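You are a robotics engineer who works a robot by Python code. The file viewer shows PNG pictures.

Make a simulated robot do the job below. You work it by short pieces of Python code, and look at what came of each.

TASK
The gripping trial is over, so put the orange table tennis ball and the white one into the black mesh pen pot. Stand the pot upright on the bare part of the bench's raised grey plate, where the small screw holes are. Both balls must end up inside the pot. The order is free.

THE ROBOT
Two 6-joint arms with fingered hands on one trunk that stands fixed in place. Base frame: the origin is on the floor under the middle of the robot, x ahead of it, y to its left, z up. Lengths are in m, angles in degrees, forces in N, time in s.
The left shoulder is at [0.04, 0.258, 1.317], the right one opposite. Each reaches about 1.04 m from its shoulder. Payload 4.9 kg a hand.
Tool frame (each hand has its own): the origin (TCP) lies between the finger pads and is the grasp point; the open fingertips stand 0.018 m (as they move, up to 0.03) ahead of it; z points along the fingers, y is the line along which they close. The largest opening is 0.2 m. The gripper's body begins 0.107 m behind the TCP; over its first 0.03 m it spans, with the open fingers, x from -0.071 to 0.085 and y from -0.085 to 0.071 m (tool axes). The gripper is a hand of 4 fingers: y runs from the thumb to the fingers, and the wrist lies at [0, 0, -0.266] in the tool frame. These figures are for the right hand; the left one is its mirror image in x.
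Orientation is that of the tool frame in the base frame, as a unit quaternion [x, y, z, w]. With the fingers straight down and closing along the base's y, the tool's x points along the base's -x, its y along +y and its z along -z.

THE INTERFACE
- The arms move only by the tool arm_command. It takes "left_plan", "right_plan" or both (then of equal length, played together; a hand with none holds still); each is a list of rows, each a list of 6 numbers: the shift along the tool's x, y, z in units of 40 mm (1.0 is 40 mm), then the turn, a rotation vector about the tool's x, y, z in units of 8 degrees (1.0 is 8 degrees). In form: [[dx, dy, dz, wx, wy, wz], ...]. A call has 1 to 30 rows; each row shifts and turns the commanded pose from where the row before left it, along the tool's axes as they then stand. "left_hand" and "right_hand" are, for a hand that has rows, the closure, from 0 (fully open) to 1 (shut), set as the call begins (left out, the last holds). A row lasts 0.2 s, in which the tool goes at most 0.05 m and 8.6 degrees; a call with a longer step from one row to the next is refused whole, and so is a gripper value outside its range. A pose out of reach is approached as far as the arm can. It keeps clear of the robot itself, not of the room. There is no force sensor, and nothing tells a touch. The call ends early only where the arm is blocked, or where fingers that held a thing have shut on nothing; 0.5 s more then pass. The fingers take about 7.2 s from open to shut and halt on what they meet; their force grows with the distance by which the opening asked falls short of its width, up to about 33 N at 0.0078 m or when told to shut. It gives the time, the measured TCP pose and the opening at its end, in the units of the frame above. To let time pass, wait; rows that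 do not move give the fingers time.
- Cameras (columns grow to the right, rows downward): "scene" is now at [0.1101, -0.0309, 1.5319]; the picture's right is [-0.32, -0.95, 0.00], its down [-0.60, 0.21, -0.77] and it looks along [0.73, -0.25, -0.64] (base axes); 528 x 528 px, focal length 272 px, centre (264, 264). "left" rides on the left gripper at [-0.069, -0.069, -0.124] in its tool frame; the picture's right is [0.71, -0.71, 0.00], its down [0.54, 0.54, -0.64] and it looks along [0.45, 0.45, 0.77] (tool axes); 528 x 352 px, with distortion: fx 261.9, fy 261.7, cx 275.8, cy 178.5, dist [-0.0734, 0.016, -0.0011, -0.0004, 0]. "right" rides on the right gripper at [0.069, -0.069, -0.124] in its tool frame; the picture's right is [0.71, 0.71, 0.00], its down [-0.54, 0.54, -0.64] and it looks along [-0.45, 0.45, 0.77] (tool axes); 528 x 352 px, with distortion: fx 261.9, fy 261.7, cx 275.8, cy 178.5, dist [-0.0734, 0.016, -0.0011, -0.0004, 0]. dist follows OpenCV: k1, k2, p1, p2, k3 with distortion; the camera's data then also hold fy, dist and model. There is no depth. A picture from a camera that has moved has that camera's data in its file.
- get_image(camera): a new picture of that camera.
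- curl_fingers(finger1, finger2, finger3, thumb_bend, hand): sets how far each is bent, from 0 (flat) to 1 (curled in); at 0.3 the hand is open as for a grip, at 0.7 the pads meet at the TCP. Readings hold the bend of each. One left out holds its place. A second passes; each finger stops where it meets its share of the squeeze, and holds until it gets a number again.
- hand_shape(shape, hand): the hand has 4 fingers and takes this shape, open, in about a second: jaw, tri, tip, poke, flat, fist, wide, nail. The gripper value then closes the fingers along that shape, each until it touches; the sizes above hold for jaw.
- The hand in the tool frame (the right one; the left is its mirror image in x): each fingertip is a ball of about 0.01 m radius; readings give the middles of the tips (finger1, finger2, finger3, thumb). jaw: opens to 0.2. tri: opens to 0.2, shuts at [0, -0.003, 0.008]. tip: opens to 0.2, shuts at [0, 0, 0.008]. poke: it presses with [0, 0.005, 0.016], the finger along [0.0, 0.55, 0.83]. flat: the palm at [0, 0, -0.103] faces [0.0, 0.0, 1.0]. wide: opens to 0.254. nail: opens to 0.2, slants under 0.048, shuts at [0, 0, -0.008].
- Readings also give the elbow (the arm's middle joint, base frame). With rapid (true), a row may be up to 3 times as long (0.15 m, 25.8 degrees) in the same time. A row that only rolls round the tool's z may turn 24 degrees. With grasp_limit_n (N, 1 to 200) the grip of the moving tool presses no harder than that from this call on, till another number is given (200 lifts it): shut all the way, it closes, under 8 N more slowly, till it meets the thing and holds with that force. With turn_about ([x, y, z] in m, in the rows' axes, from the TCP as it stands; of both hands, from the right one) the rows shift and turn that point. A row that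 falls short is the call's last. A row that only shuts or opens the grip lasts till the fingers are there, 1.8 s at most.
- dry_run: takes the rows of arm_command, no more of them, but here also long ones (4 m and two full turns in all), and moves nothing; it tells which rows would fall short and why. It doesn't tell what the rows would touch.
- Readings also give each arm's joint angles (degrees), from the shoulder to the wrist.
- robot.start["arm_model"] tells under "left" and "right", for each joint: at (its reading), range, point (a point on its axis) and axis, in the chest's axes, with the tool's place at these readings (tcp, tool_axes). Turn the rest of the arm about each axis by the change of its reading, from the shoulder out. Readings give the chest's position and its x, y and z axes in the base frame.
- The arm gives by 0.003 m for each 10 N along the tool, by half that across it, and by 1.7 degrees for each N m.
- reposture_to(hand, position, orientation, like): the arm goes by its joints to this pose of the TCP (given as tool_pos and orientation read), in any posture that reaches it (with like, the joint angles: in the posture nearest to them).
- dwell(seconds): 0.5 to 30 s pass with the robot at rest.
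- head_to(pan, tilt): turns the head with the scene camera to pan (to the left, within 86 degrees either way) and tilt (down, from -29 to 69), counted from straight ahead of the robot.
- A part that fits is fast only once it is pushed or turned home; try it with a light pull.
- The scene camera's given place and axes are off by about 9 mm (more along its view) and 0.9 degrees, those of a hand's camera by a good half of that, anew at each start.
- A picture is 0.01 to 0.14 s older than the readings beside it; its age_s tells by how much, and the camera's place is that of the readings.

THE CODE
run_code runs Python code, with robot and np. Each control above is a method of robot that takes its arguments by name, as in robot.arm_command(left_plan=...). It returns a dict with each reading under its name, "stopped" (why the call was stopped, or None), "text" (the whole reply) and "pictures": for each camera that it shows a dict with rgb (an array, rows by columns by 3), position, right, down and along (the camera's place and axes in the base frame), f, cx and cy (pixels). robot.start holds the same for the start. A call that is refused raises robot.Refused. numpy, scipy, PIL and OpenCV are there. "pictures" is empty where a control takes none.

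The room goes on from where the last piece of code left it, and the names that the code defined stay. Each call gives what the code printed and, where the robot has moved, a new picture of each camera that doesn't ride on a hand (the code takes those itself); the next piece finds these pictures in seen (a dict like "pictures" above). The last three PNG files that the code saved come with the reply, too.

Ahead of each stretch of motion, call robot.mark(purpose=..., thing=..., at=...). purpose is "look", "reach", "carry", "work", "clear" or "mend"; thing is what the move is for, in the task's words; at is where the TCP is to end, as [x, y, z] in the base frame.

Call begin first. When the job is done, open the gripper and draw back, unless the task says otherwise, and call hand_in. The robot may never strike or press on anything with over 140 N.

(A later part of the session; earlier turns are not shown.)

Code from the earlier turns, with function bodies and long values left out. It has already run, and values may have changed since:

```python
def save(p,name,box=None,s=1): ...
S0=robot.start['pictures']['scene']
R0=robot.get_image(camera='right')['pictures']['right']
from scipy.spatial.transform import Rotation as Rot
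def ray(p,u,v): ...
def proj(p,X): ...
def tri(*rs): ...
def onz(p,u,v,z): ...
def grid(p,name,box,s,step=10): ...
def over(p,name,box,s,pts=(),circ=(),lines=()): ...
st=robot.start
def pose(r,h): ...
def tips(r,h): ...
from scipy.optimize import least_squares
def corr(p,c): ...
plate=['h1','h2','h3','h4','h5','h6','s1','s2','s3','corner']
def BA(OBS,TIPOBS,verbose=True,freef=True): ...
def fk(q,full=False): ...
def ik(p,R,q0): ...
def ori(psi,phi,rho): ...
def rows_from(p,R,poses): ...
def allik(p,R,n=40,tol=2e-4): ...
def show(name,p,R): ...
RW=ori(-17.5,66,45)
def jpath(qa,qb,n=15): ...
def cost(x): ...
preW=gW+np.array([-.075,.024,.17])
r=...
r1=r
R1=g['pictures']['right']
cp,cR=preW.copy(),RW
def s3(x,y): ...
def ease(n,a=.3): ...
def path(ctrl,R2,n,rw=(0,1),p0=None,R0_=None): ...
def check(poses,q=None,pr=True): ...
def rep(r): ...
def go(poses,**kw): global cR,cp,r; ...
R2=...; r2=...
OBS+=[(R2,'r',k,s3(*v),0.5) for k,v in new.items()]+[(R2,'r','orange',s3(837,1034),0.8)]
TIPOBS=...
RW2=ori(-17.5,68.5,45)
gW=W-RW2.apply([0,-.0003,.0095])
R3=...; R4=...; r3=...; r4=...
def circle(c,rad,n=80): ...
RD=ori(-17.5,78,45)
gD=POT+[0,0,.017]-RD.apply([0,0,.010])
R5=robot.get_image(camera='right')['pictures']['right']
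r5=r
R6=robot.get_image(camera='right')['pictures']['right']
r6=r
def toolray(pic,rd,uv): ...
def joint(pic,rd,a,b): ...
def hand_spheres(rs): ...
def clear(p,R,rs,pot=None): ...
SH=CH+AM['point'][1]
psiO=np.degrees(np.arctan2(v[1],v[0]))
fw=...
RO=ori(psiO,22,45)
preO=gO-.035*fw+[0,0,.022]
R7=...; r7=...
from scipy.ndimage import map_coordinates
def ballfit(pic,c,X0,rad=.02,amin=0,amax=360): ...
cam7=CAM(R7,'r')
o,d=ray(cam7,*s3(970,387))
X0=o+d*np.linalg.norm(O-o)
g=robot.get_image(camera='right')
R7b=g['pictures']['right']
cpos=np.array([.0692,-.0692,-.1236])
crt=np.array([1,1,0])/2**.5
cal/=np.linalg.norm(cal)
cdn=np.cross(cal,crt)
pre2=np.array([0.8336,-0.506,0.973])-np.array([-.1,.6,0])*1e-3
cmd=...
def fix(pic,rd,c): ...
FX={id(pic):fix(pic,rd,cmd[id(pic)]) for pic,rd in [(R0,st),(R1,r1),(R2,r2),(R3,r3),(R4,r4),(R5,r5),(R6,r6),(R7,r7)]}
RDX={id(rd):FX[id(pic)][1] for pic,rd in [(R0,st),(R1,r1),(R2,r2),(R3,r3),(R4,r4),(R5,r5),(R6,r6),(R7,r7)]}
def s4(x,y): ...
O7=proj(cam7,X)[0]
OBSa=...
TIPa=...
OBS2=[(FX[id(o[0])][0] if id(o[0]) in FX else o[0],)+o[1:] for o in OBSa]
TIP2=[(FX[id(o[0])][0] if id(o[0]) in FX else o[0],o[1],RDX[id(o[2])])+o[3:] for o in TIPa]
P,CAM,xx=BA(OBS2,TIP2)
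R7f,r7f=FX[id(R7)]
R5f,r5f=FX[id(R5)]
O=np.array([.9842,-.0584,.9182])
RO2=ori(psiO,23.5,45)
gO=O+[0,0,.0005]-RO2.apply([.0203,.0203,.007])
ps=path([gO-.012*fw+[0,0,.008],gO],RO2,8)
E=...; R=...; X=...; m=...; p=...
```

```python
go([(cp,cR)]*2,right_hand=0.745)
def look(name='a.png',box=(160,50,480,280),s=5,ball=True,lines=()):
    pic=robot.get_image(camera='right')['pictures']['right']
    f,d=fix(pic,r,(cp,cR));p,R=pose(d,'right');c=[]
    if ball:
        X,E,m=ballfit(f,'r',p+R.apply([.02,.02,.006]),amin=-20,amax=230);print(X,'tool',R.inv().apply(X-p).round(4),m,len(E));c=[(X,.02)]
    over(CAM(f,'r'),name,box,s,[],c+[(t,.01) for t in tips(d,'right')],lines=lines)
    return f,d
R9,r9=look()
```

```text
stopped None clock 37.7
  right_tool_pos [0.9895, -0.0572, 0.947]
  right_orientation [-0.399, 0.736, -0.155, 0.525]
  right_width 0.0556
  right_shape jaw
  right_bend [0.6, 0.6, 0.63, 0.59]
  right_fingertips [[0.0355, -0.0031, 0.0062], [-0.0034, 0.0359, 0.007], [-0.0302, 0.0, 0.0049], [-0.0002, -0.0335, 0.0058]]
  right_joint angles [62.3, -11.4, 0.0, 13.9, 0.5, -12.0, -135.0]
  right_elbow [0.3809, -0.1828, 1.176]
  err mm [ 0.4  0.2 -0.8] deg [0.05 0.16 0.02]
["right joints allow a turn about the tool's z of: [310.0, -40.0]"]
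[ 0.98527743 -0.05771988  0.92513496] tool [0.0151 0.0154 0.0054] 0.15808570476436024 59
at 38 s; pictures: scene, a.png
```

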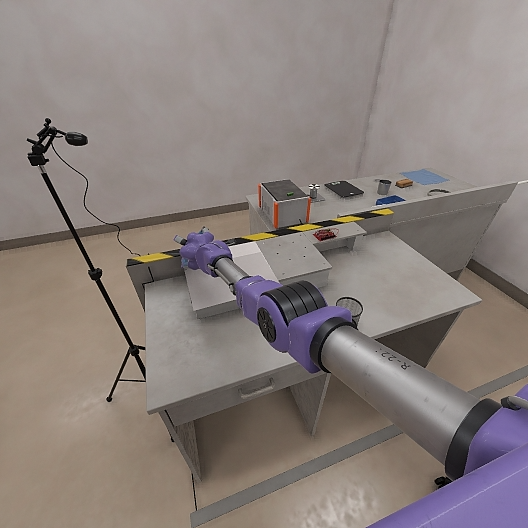

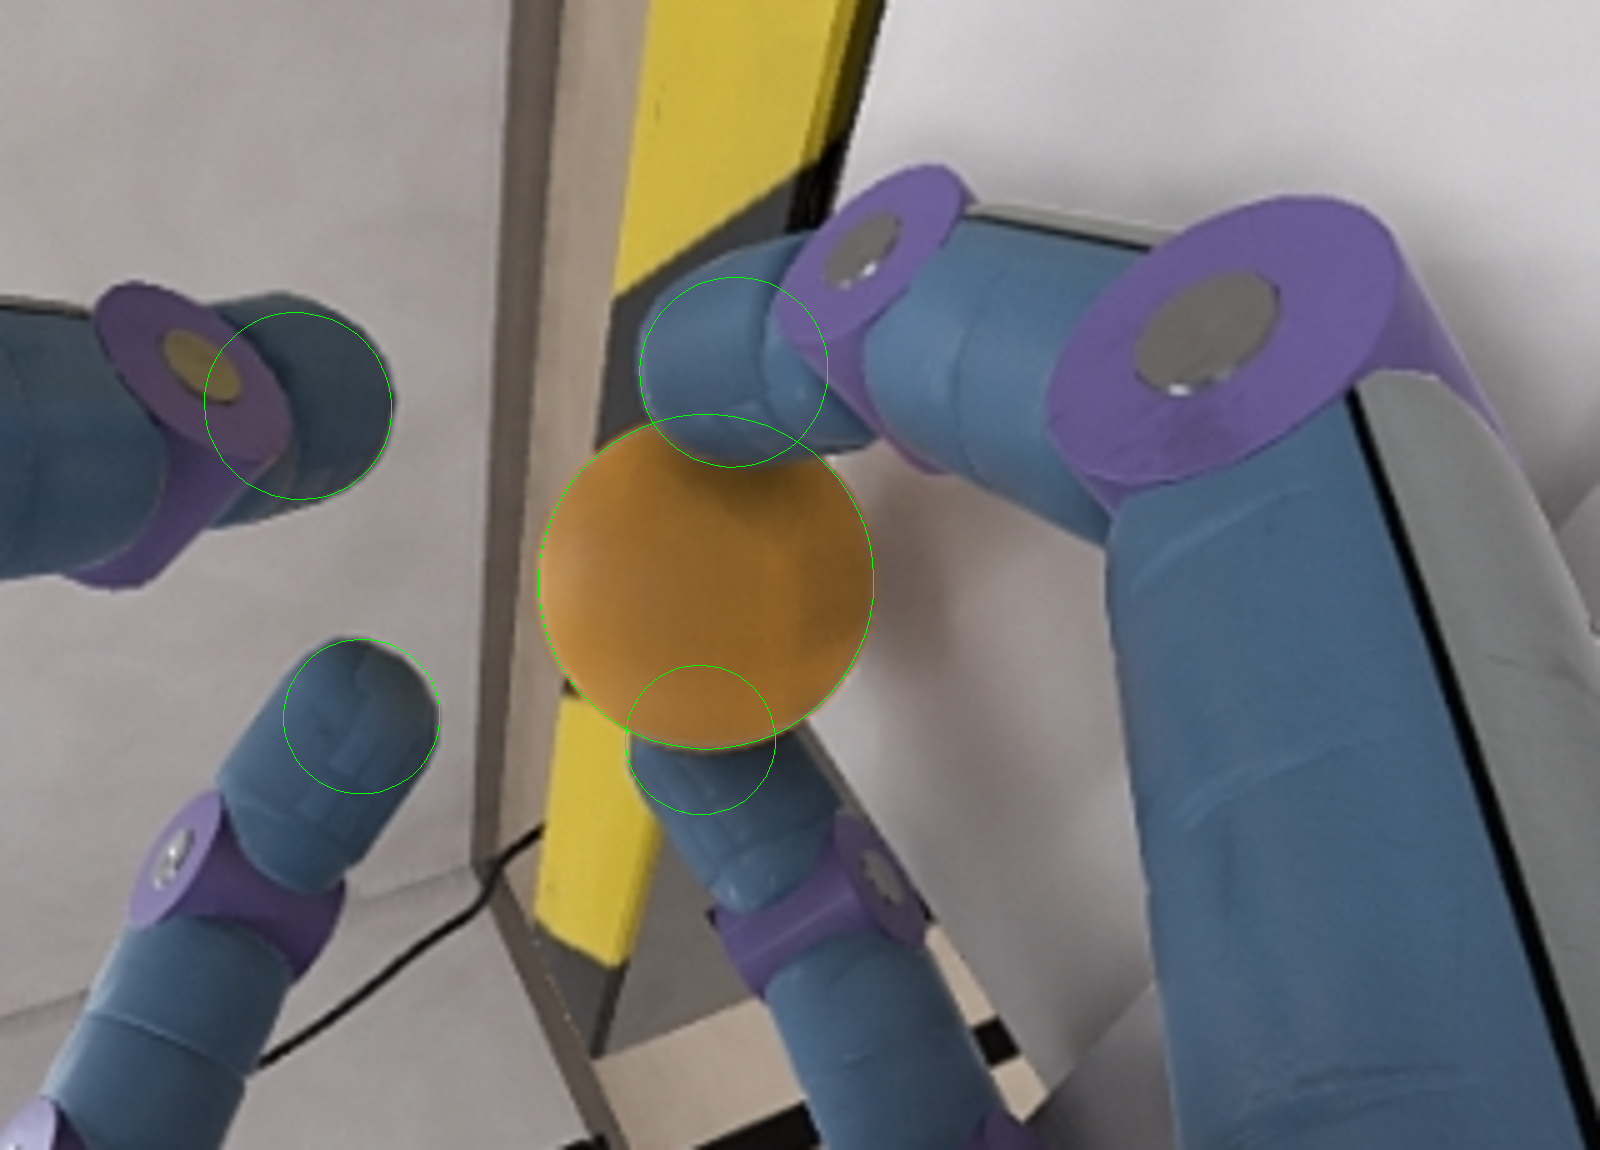

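```python
R10,r10=look()
g=robot.get_image(camera='right');print(g['text'][:300])
```

```text
[ 0.98525129 -0.05776094  0.92515311] tool [0.0151 0.0154 0.0054] 0.15317294414095758 59
taken
at 38 s; pictures: a.png
```

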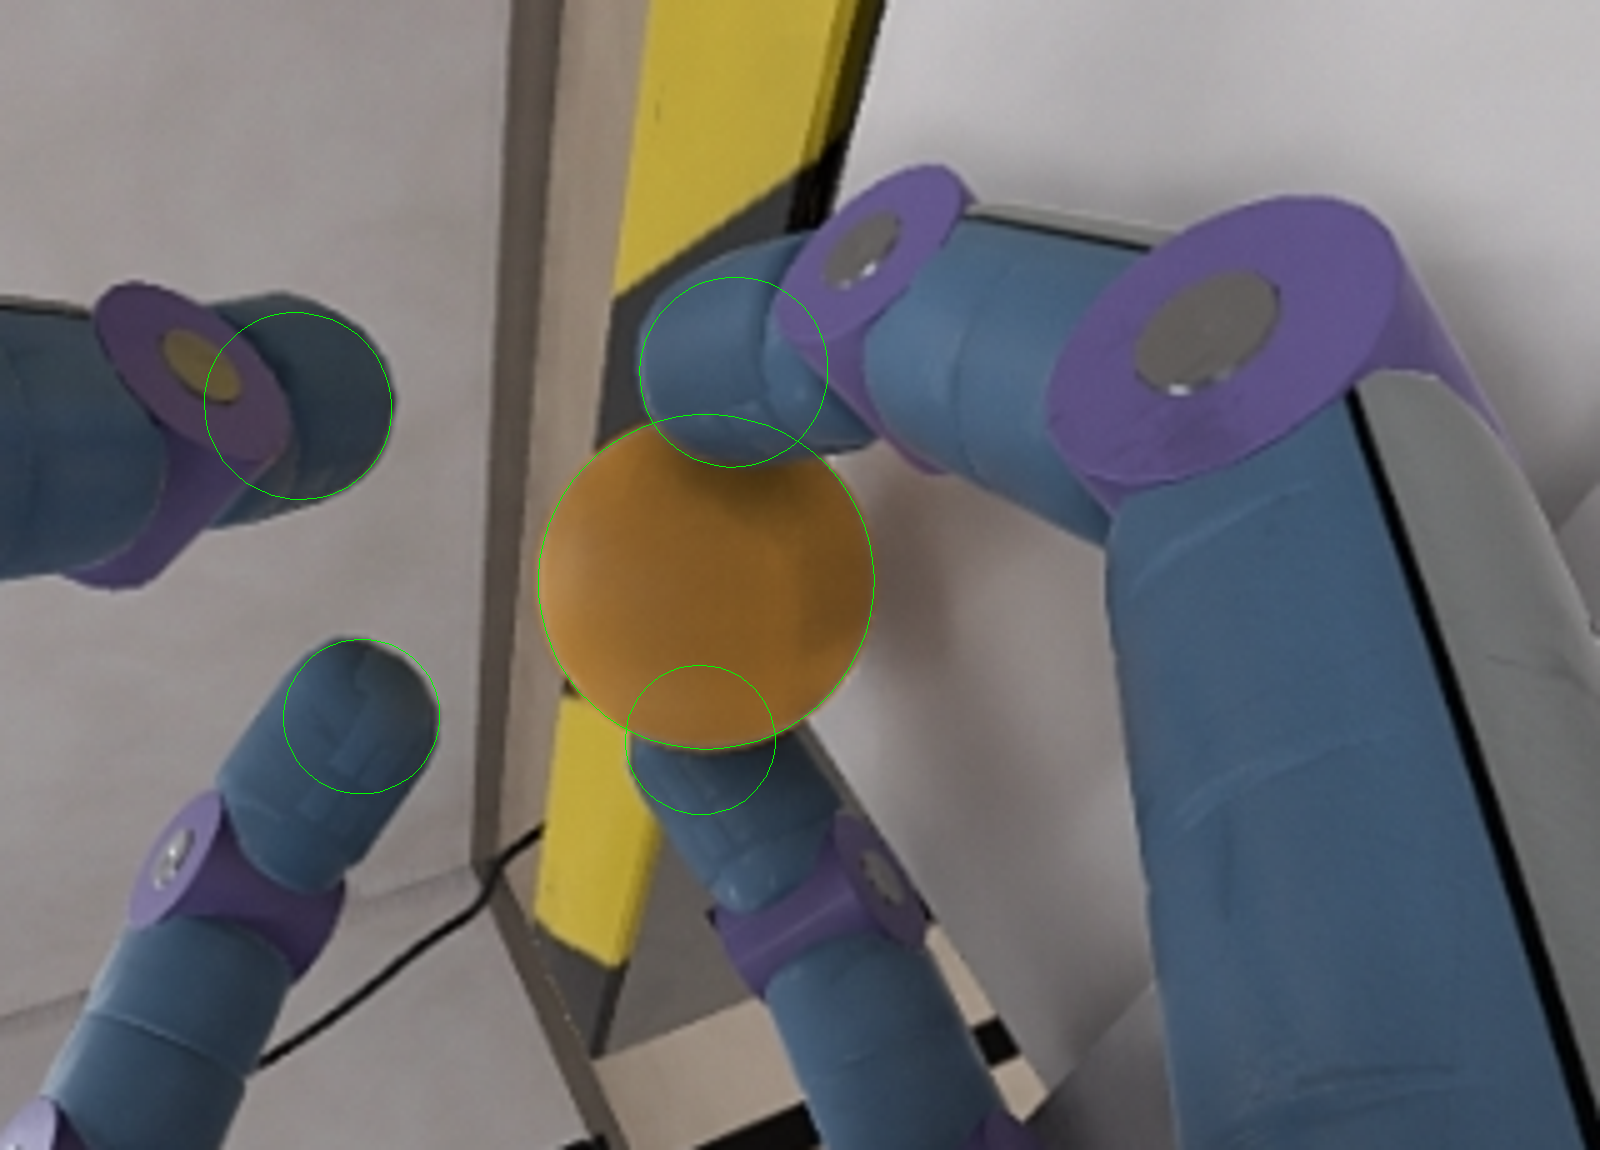

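```python
POT=np.array([.5695,-.4802,.896])
RP=ori(-12,65,45)
gD2=POT+[0,0,.018]-RP.apply([.0151,.0154,.0054])
ps=path([cp-.10*fw+[0,0,.09],gD2+[0.02,0.03,.14],gD2],RP,26,rw=(0.03,.95))
cl=np.array([clear(p,R,[.036]*4) for p,R in ps]);print(cl[:4,0],cl[:,0].min(),cl[-5:,1])
if check(ps):
    robot.mark(purpose='carry',thing='orange table tennis ball',at=[float(v) for v in gD2])
    go(ps)
    ln=[circle(POT,.0405),circle([POT[0],POT[1],.80],.0405)]
    R11,r11=look(lines=ln,box=(160,20,480,260))
```

```text
[0.0085 0.0143 0.0227 0.0325] 0.0085 [0.0435 0.0287 0.0157 0.007  0.004 ]
0 [ 0.987 -0.058  0.95 ] [  59.  -11.    0.   21.    2.  -16. -136.] 0.0
4 [ 0.935 -0.088  0.984] [  41.  -12.    0.   58.   10.  -40. -134.] 0.0
8 [ 0.849 -0.167  1.013] [  30.   -8.    0.   85.   18.  -68. -122.] 0.0
12 [ 0.765 -0.26   1.024] [  27.    1.    0.  100.   32.  -98. -103.] 0.0
16 [ 0.685 -0.356  1.017] [  25.   17.    0.  106.   55. -122.  -82.] 0.0
20 [ 0.614 -0.447  0.982] [  16.   37.    0.  109.   73. -120.  -73.] 0.0
24 [ 0.587 -0.483  0.931] [   6.   47.    0.  109.   72. -104.  -78.] 0.0
25 [ 0.586 -0.484  0.928] [   6.   47.    0.  109.   71. -103.  -78.] 0.0
max joint step 9.7 max step 0.031 3.8
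every row is in reach
right fingertips at the last pose, as now bent (base frame): [[0.564, -0.506, 0.913], [0.574, -0.452, 0.912], [0.611, -0.467, 0.933], [0.604, -0.511, 0.933]]
stopped None clock 43.2
  right_tool_pos [0.5862, -0.4824, 0.9276]
  right_orientation [-0.279, 0.935, -0.104, 0.191]
  right_width 0.0556
  right_shape jaw
  right_bend [0.6, 0.6, 0.63, 0.59]
  right_fingertips [[0.0355, -0.0031, 0.0062], [-0.0034, 0.0359, 0.007], [-0.0302, 0.0, 0.0049], [-0.0002, -0.0335, 0.0058]]
  right_joint angles [5.6, 46.5, 0.0, 108.8, 70.8, -103.2, -78.0]
  right_elbow [0.0971, -0.5267, 1.0638]
  err mm [-0.1  1.6 -0.4] deg [-0.1  -0.11  0.21]
["right joints allow a turn about the tool's z of: [250.0, -90.0]"]
[ 0.56950985 -0.47918248  0.91385584] tool [0.0152 0.0153 0.0053] 0.13826191226551146 63
at 43 s; pictures: scene, a.png
```

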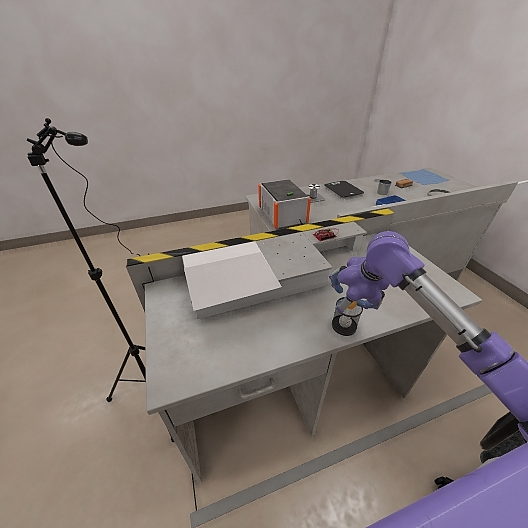

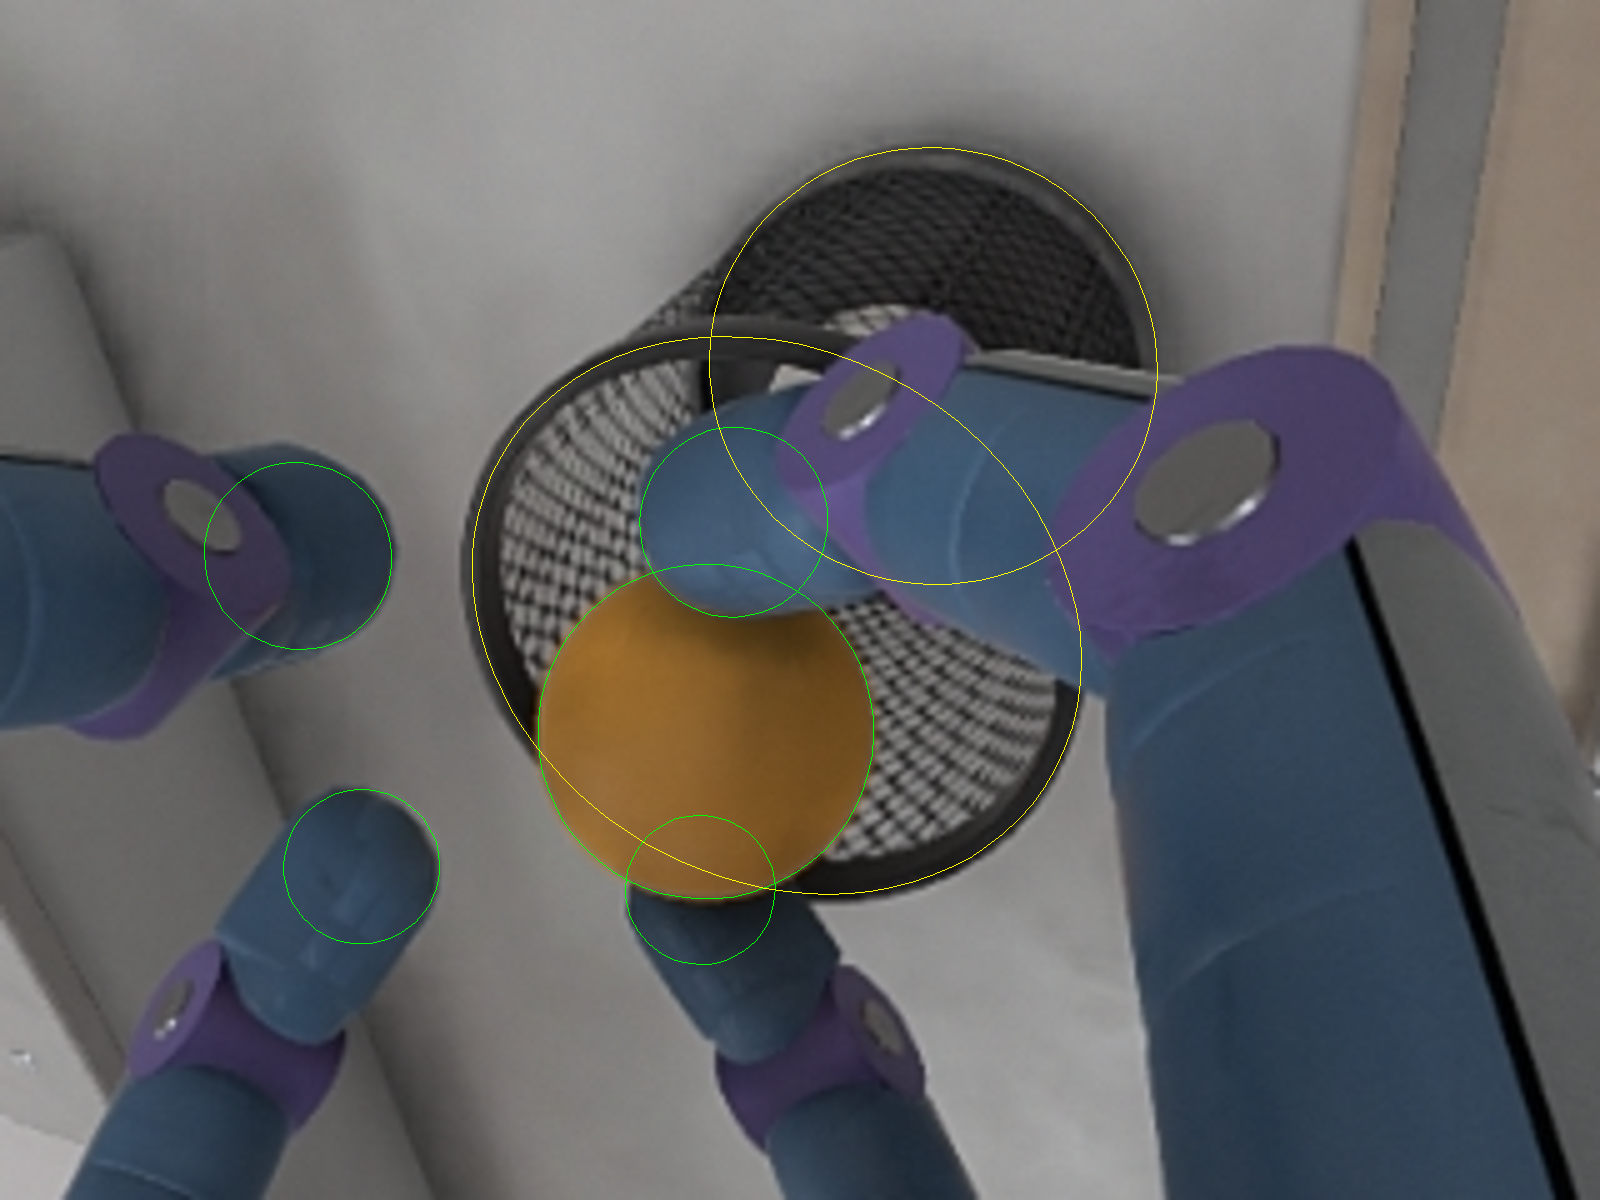

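```python
up=gD2+[0,0,.003]
robot.mark(purpose='clear',thing='orange table tennis ball',at=[float(v) for v in up])
go(path([up],RP,4),right_hand=0.63)
R12,r12=look(lines=ln,box=(160,20,480,260),ball=False)
S12=robot.get_image(camera='scene')['pictures']['scene']
over(CAM(S12,'s'),'b.png',(290,230,410,350),8,lines=ln)
```

```text
stopped None clock 45.1
  right_tool_pos [0.5861, -0.4844, 0.9312]
  right_orientation [-0.279, 0.935, -0.104, 0.191]
  right_width 0.0736
  right_shape jaw
  right_bend [0.55, 0.55, 0.55, 0.56]
  right_fingertips [[0.0474, -0.0003, 0.008], [-0.0007, 0.0468, 0.0079], [-0.0467, -0.0003, 0.0081], [0.0004, -0.047, 0.0081]]
  right_joint angles [5.6, 47.1, 0.0, 109.0, 71.4, -103.3, -77.6]
  right_elbow [0.0958, -0.5312, 1.0669]
  err mm [-0.2 -0.4  0.2] deg [-0.1  -0.11  0.21]
["right joints allow a turn about the tool's z of: [250.0, -90.0]"]
at 45 s; pictures: scene, a.png, b.png
```

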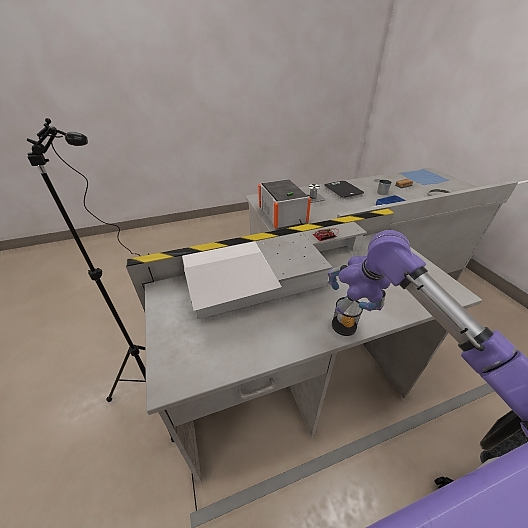

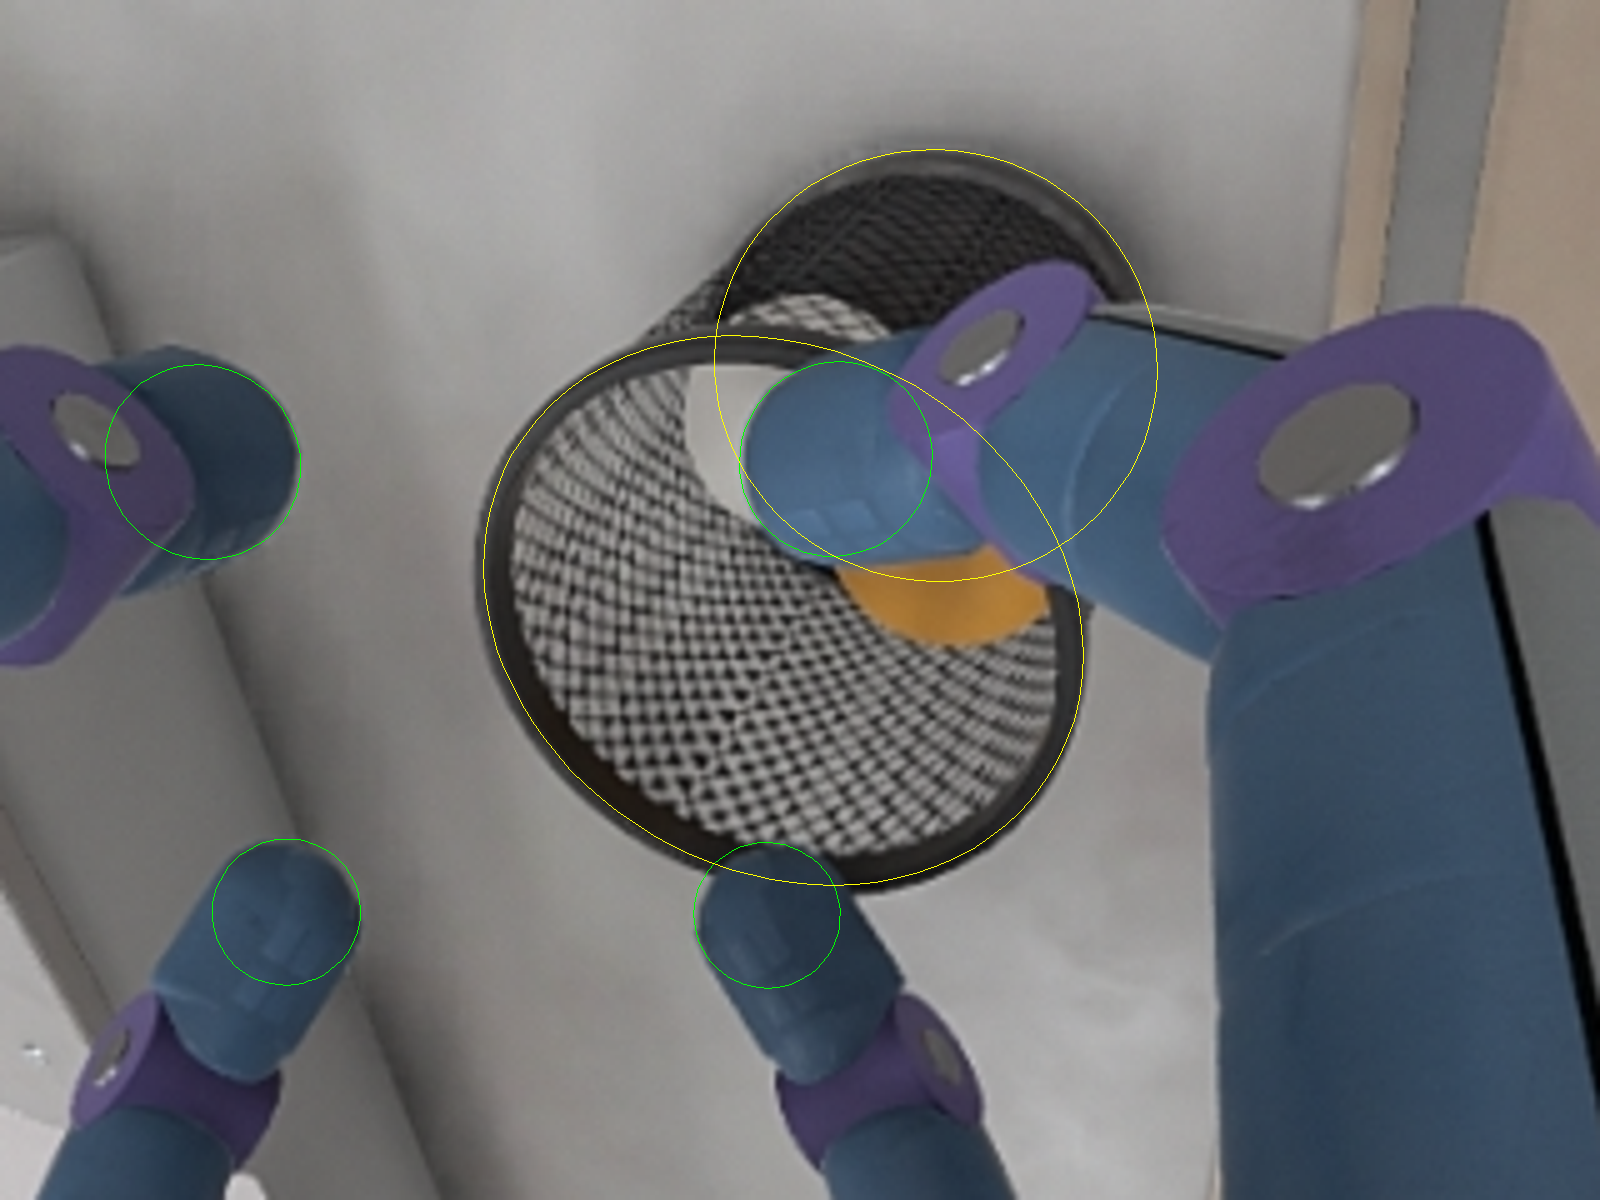

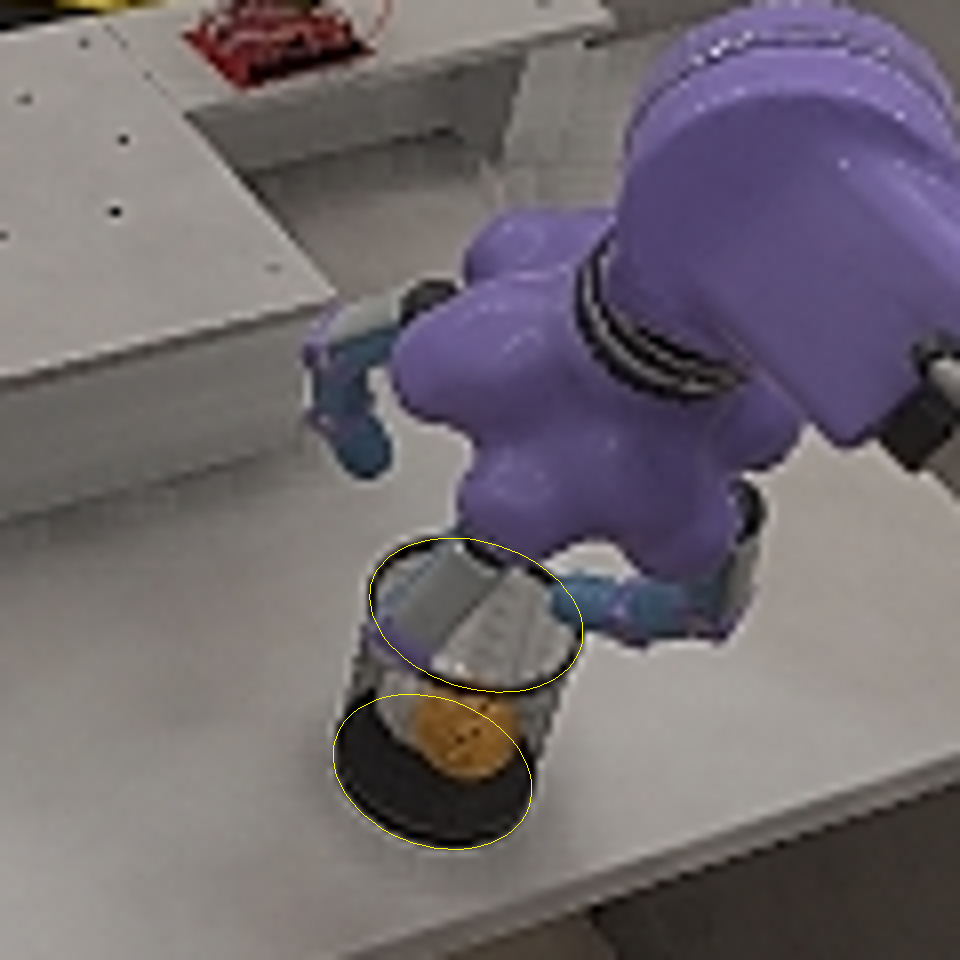

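```python
POT=np.array([.5698,-.4804,.897])
axp=RP.apply([0,0,.008])
hov=POT+[0,0,.036]-axp;gP=POT+[0,0,-.033]-axp
TG=np.array([.895,-.427,.899]);BZ=.800
gT=gP+np.r_[TG[:2]-POT[:2],TG[2]-BZ]
print('wrist dist at target',np.linalg.norm(gT+RP.apply([0,0,-.266])-SH))
n=14;ps=[]
sm=lambda t:(lambda t:t*t*(3-2*t))(np.clip(t,0,1))
for i in range(1,n+1):
    p=cp+(hov-cp)*sm(i/5)+(gP-hov)*sm((i-4.5)/(n-4.5));ps.append((p,RP))
cl=np.array([clear(p,R,[min(.064,.047+.0139*.2*(i+1))]*4) for i,(p,R) in enumerate(ps)]);print(cl[:,1])
if check(ps) and cl[:,1].min()>.003:
    robot.mark(purpose='reach',thing='black mesh pen pot',at=[float(v) for v in gP])
    go(ps,right_hand=0.46)
    ln=[circle(POT,.041),circle([POT[0],POT[1],BZ],.041)]
    R13,r13=look(lines=ln,box=(0,0,528,352),s=3,ball=False)
    S13=robot.get_image(camera='scene')['pictures']['scene']
    over(CAM(S13,'s'),'b.png',(290,230,410,350),8,lines=ln)
```

```text
wrist dist at target 0.7633062825386788
[0.0028 0.0044 0.0078 0.012  0.0143 0.0133 0.0107 0.0101 0.0101 0.0101
 0.0101 0.0101 0.0101 0.0101]
0 [ 0.584 -0.484  0.932] [   5.   48.    0.  109.   72. -103.  -77.] 0.0
4 [ 0.566 -0.48   0.94 ] [   2.   53.    0.  113.   74. -101.  -74.] 0.0
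8 [ 0.566 -0.48   0.908] [  0.  49.   0. 111.  70. -98. -77.] 0.0
12 [ 0.566 -0.48   0.873] [ -1.  45.   0. 109.  65. -95. -81.] 0.0
13 [ 0.566 -0.48   0.871] [ -1.  45.   0. 108.  64. -95. -81.] 0.0
max joint step 1.7 max step 0.011 0.0
every row is in reach
right fingertips at the last pose, as now bent (base frame): [[0.533, -0.505, 0.851], [0.547, -0.44, 0.851], [0.606, -0.453, 0.879], [0.592, -0.518, 0.879]]
at 45 s; pictures: scene
```

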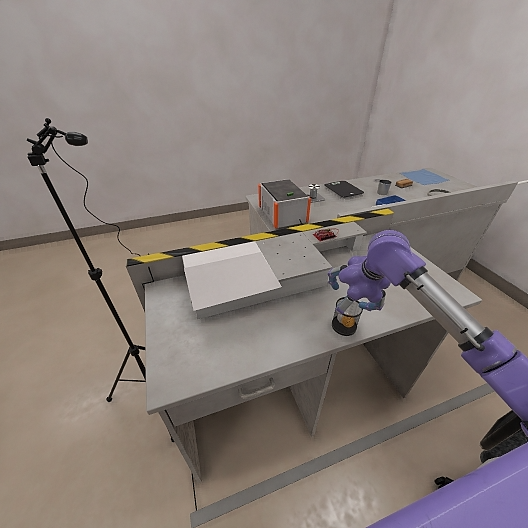

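```python
RP2=ori(-12,66,45);axp=RP2.apply([0,0,.008])
hov=POT+[0,0,.035]-axp;gP=POT+[0,0,-.033]-axp
gT=gP+np.r_[TG[:2]-POT[:2],TG[2]-BZ]
print('wrist dist at target',np.linalg.norm(gT+RP2.apply([0,0,-.266])-SH))
n=13;ps=[]
for i in range(1,n+1):
    p=cp+(hov-cp)*np.array([sm(i/5),sm(i/5),sm(i/3)])+(gP-hov)*sm((i-4)/(n-4));ps.append((p,ori(-12,65+sm(i/5),45)))
cl=np.array([clear(p,R,[min(.064,.047+.0139*.2*(i+1))]*4) for i,(p,R) in enumerate(ps)]);print(cl[:,1])
cl2=np.array([clear(p,R,[min(.064,.047+.0139*.2*max(0,i-1))]*4) for i,(p,R) in enumerate(ps)]);print(cl2[:,1])
if check(ps,pr=False) and cl[:,1].min()>.003:
    robot.mark(purpose='reach',thing='black mesh pen pot',at=[float(v) for v in gP])
    go(ps,right_hand=0.46,grasp_limit_n=10)
    ln=[circle(POT,.041),circle([POT[0],POT[1],BZ],.041)]
    R13,r13=look(lines=ln,box=(0,0,528,352),s=3,ball=False)
    S13=robot.get_image(camera='scene')['pictures']['scene']
    over(CAM(S13,'s'),'b.png',(290,230,410,350),8,lines=ln)
```

```text
wrist dist at target 0.767346041090781
[0.0041 0.0074 0.0103 0.0125 0.013  0.0116 0.0103 0.0103 0.0103 0.0103
 0.0103 0.0103 0.0103]
[0.0049 0.009  0.0106 0.0113 0.0106 0.0076 0.0073 0.01   0.0103 0.0103
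 0.0103 0.0103 0.0103]
max joint step 1.7 max step 0.011 0.3
every row is in reach
right fingertips at the last pose, as now bent (base frame): [[0.533, -0.506, 0.851], [0.547, -0.441, 0.851], [0.606, -0.453, 0.878], [0.592, -0.518, 0.878]]
stopped None clock 48.0
  right_tool_pos [0.5664, -0.4786, 0.8722]
  right_orientation [-0.278, 0.938, -0.1, 0.183]
  right_width 0.1071
  right_shape jaw
  right_bend [0.48, 0.48, 0.48, 0.49]
  right_fingertips [[0.0645, -0.0005, 0.0082], [0.0004, 0.0641, 0.008], [-0.0634, -0.0001, 0.0083], [0.0001, -0.0632, 0.0078]]
  right_joint angles [-0.1, 44.5, 0.0, 107.9, 65.4, -96.8, -81.2]
  right_elbow [0.0719, -0.522, 1.0489]
  err mm [-0.2  1.1  0.9] deg [-0.08 -0.05  0.  ]
["right joints allow a turn about the tool's z of: [250.0, -90.0]"]
at 48 s; pictures: scene, a.png, b.png
```

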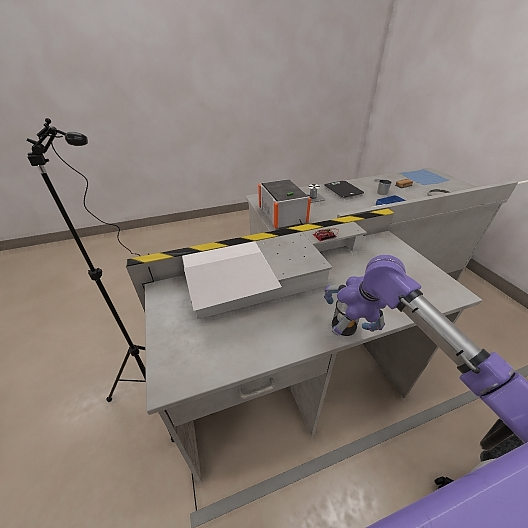

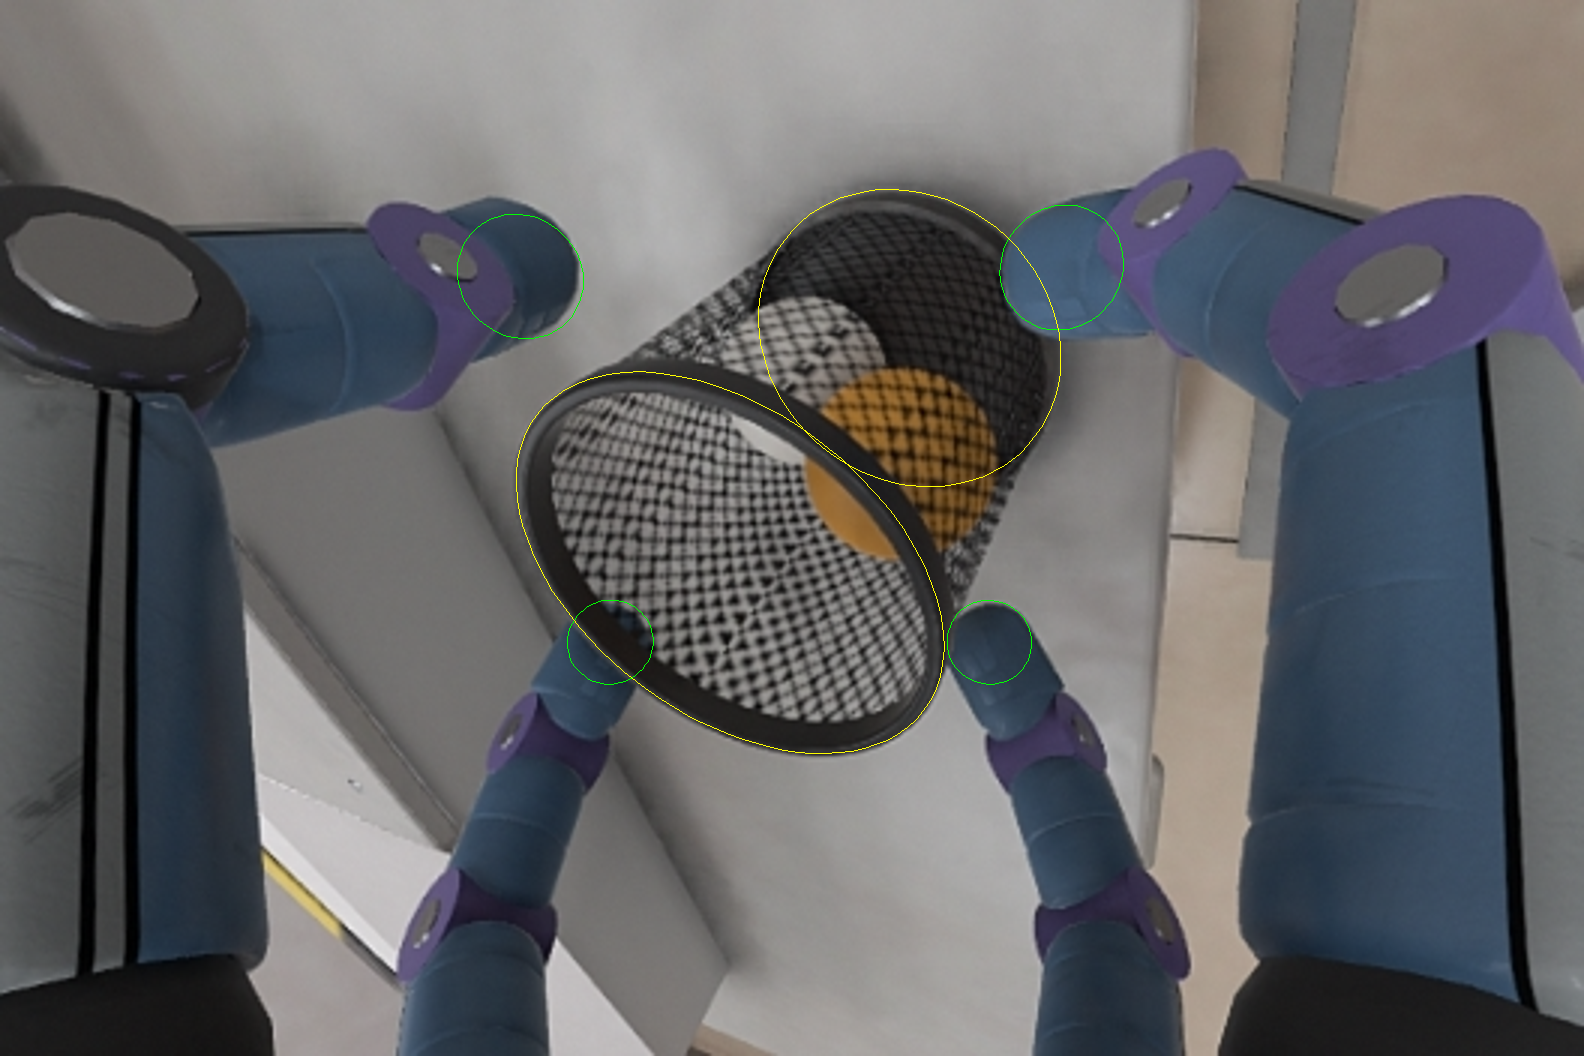

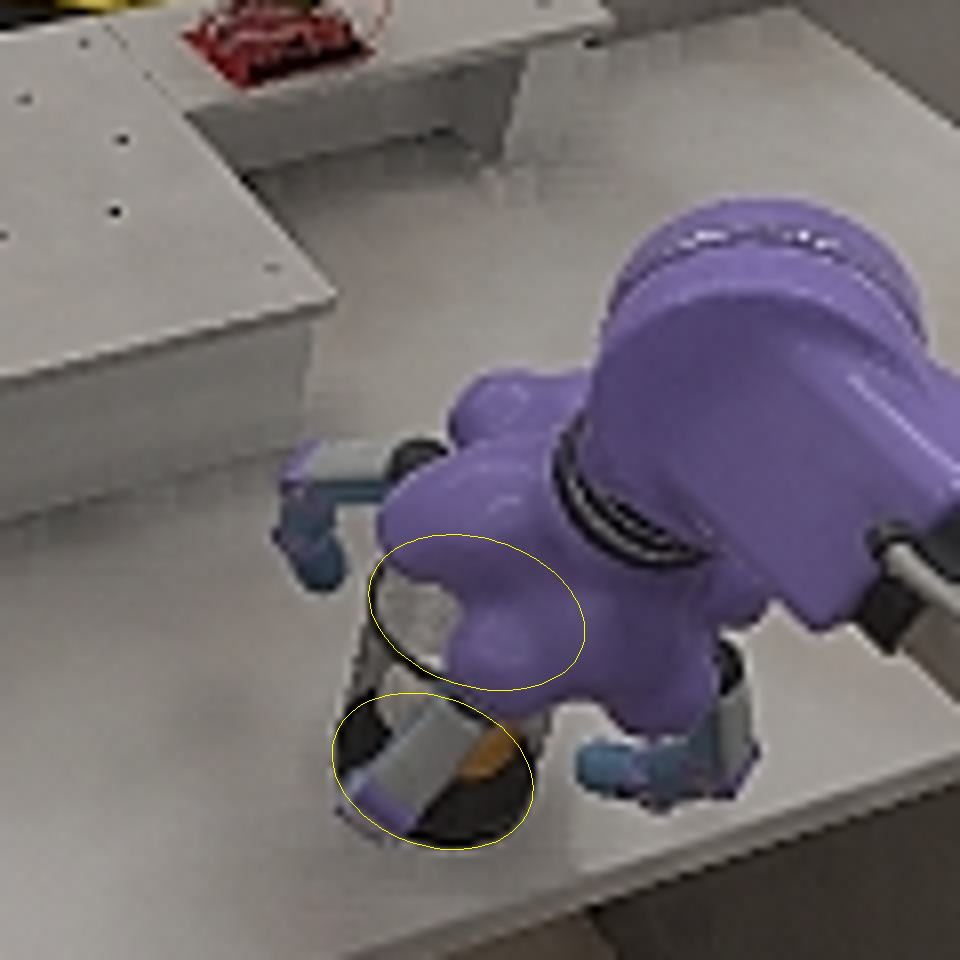

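```python
go([(cp,cR)]*3,right_hand=1.0,grasp_limit_n=8)
R14,r14=look(lines=ln,box=(0,0,528,352),s=3,ball=False)
# bench height check from the table's front edge and the pot's foot
Sc=CAM(S0,'s');Rc=CAM(FX[id(R0)][0],'r');C13=CAM(R13,'r')
for z in (.795,.8,.805):
    print(z,[onz(Sc,*uv,z)[:2].round(4) for uv in [(146.3,410.5),(481.3,299.3)]],[onz(C13,*s3(*uv),z)[:2].round(4) for uv in [(1194,20),(1168,600),(1142,860)]])
```

```text
stopped None clock 50.0
  right_tool_pos [0.5663, -0.4787, 0.8724]
  right_orientation [-0.278, 0.938, -0.1, 0.182]
  right_width 0.0763
  right_shape jaw
  right_bend [0.55, 0.54, 0.55, 0.55]
  right_fingertips [[0.049, -0.0002, 0.0087], [-0.0002, 0.0494, 0.008], [-0.047, 0.0003, 0.0078], [0.0007, -0.0464, 0.0084]]
  right_joint angles [0.0, 44.5, 0.0, 107.9, 65.4, -97.0, -81.1]
  right_elbow [0.0723, -0.5196, 1.0519]
  err mm [-0.3  1.   1.1] deg [-0.11  0.06 -0.01]
["right joints allow a turn about the tool's z of: [250.0, -90.0]"]
0.795 [array([0.5034, 0.1493]), array([ 0.5092, -1.0316])] [array([ 0.503 , -0.5458]), array([ 0.5009, -0.4033]), array([ 0.5012, -0.2707])]
0.8 [array([0.5007, 0.148 ]), array([ 0.5064, -1.0249])] [array([ 0.5028, -0.5462]), array([ 0.5008, -0.4076]), array([ 0.501 , -0.2786])]
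0.805 [array([0.498 , 0.1468]), array([ 0.5037, -1.0181])] [array([ 0.5026, -0.5466]), array([ 0.5006, -0.4118]), array([ 0.5009, -0.2865])]
at 50 s; pictures: scene, a.png
```

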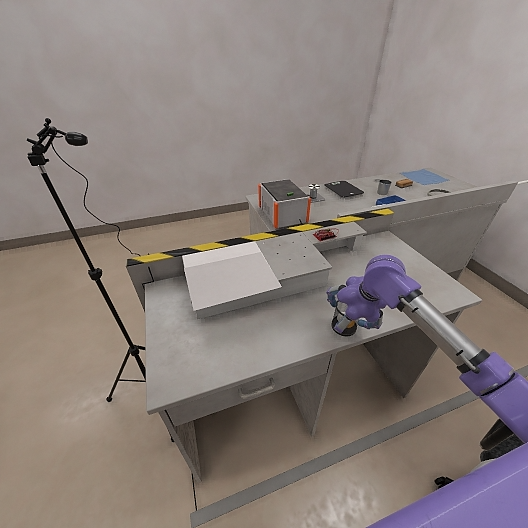

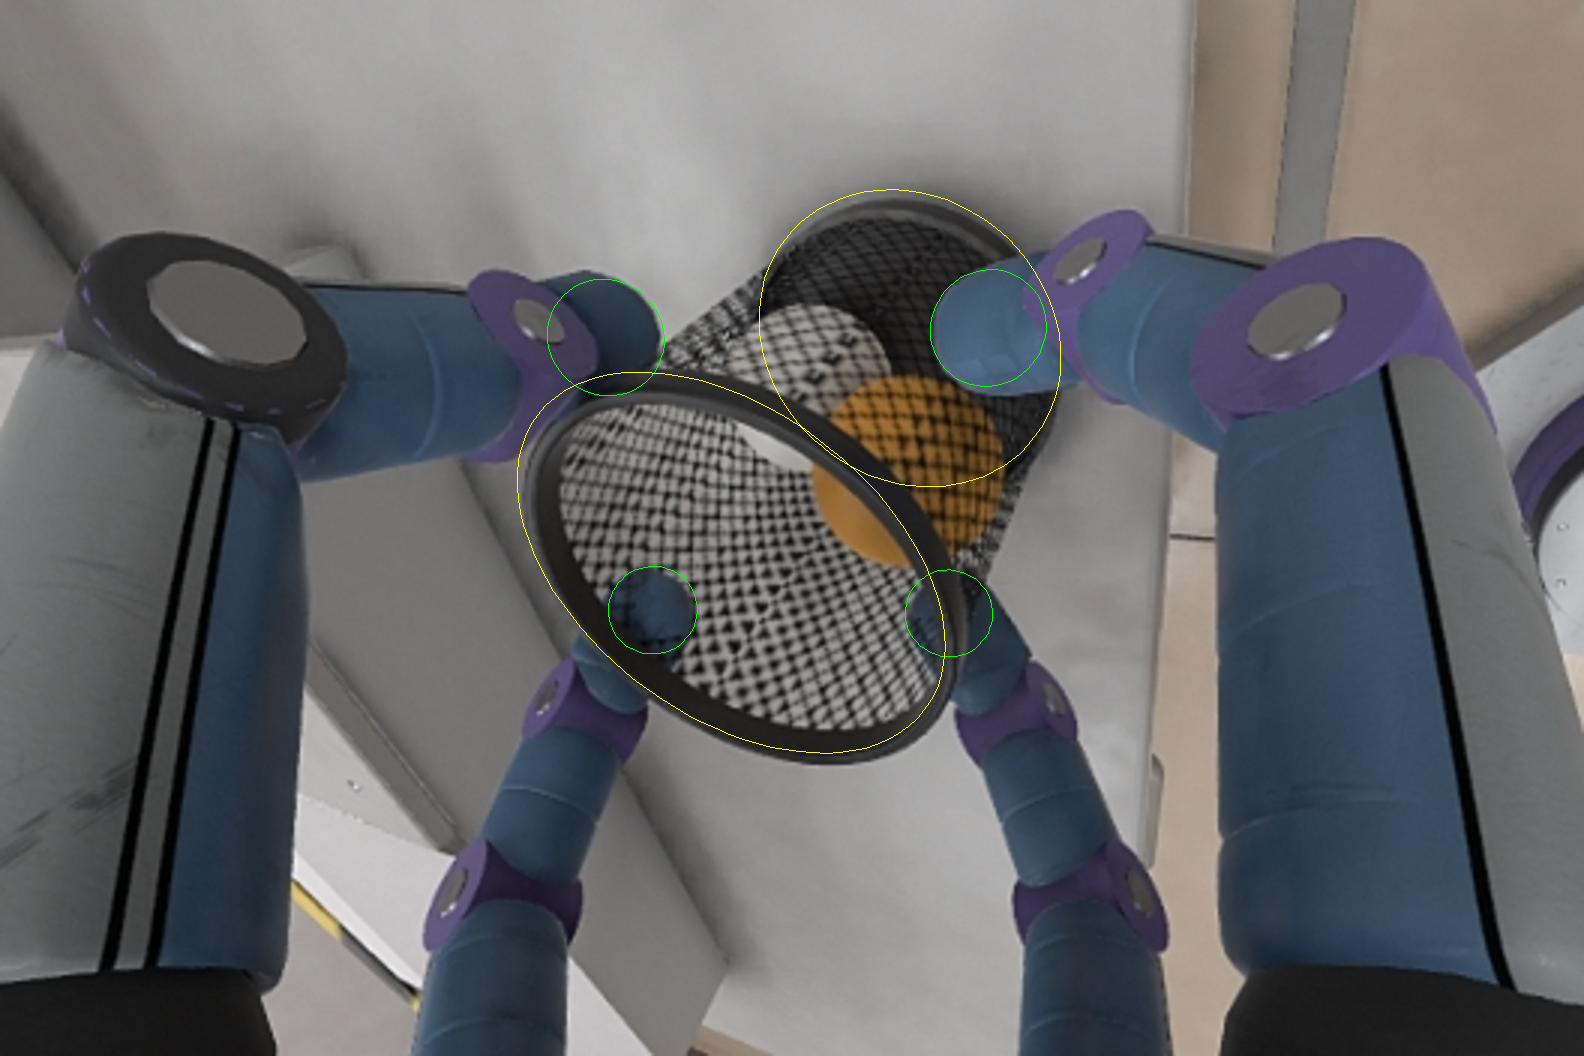

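```python
TG=np.array([.896,-.428,.899])
gT=gP+np.r_[TG[:2]-POT[:2],TG[2]-BZ]
aT=gT+[0,0,.012]
print('wrist dist at target',np.linalg.norm(gT+RP2.apply([0,0,-.266])-SH))
ps=path([gP+[0.0,0,.17],aT+[-.04,-.005,.07],aT],RP2,22)
print([(round(p[0]-gP[0]+POT[0],3),round(p[2]-gP[2]+BZ,3)) for p,R in ps])
ok=all(p[2]-gP[2]+BZ>.925 for p,R in ps if .67<p[0]<.82)
if check(ps) and ok:
    robot.mark(purpose='carry',thing='black mesh pen pot',at=[float(v) for v in gT])
    go(ps)
    d=cp-gP;ln=[circle(POT+d,.041),circle(np.r_[POT[:2],BZ]+d,.041)]
    R15,r15=look(lines=ln,box=(0,0,528,352),s=3,ball=False)
    over(CAM(R15,'r'),'a.png',(0,0,528,352),3,[P[k] for k in plate],lines=ln)
    S15=robot.get_image(camera='scene')['pictures']['scene']
    over(CAM(S15,'s'),'b.png',(240,180,360,300),8,lines=ln)
```

```text
wrist dist at target 0.7685081548227969
[(np.float64(0.57), np.float64(0.803)), (np.float64(0.57), np.float64(0.811)), (np.float64(0.572), np.float64(0.825)), (np.float64(0.576), np.float64(0.842)), (np.float64(0.585), np.float64(0.862)), (np.float64(0.598), np.float64(0.881)), (np.float64(0.615), np.float64(0.899)), (np.float64(0.634), np.float64(0.913)), (np.float64(0.655), np.float64(0.925)), (np.float64(0.678), np.float64(0.934)), (np.float64(0.701), np.float64(0.942)), (np.float64(0.724), np.float64(0.947)), (np.float64(0.748), np.float64(0.95)), (np.float64(0.772), np.float64(0.951)), (np.float64(0.796), np.float64(0.951)), (np.float64(0.82), np.float64(0.948)), (np.float64(0.843), np.float64(0.944)), (np.float64(0.863), np.float64(0.937)), (np.float64(0.879), np.float64(0.929)), (np.float64(0.889), np.float64(0.92)), (np.float64(0.894), np.float64(0.913)), (np.float64(0.896), np.float64(0.911))]
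0 [ 0.567 -0.48   0.874] [ -0.  45.   0. 108.  66. -97. -81.] 0.0
4 [ 0.582 -0.477  0.933] [   6.   46.    0.  110.   73. -106.  -76.] 0.0
8 [ 0.652 -0.466  0.996] [  24.   33.    0.  100.   72. -124.  -76.] 0.0
12 [ 0.745 -0.451  1.021] [  40.   22.    0.   82.   59. -123.  -85.] 0.0
16 [ 0.84  -0.435  1.015] [  56.   14.    0.   55.   41. -106.  -98.] 0.0
20 [ 0.891 -0.428  0.985] [  69.   11.    0.   27.   28.  -86. -108.] 0.0
21 [ 0.893 -0.427  0.982] [  70.   11.    0.   25.   28.  -84. -109.] 0.0
max joint step 8.1 max step 0.024 0.0
every row is in reach
right fingertips at the last pose, as now bent (base frame): [[0.858, -0.454, 0.961], [0.872, -0.387, 0.961], [0.932, -0.4, 0.988], [0.918, -0.465, 0.988]]
stopped None clock 54.7
  right_tool_pos [0.8918, -0.4255, 0.983]
  right_orientation [-0.279, 0.938, -0.099, 0.182]
  right_width 0.0752
  right_shape jaw
  right_bend [0.55, 0.54, 0.55, 0.55]
  right_fingertips [[0.0483, 0.0006, 0.0081], [0.0002, 0.0498, 0.0076], [-0.047, 0.0003, 0.0078], [0.0007, -0.0464, 0.0084]]
  right_joint angles [69.3, 11.2, 0.0, 26.2, 27.9, -85.5, -108.3]
  right_elbow [0.3945, -0.3309, 1.2158]
  err mm [-1.   1.8  0.7] deg [-0.02  0.1   0.12]
["right joints allow a turn about the tool's z of: [280.0, -60.0]"]
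at 55 s; pictures: scene, a.png, b.png
```

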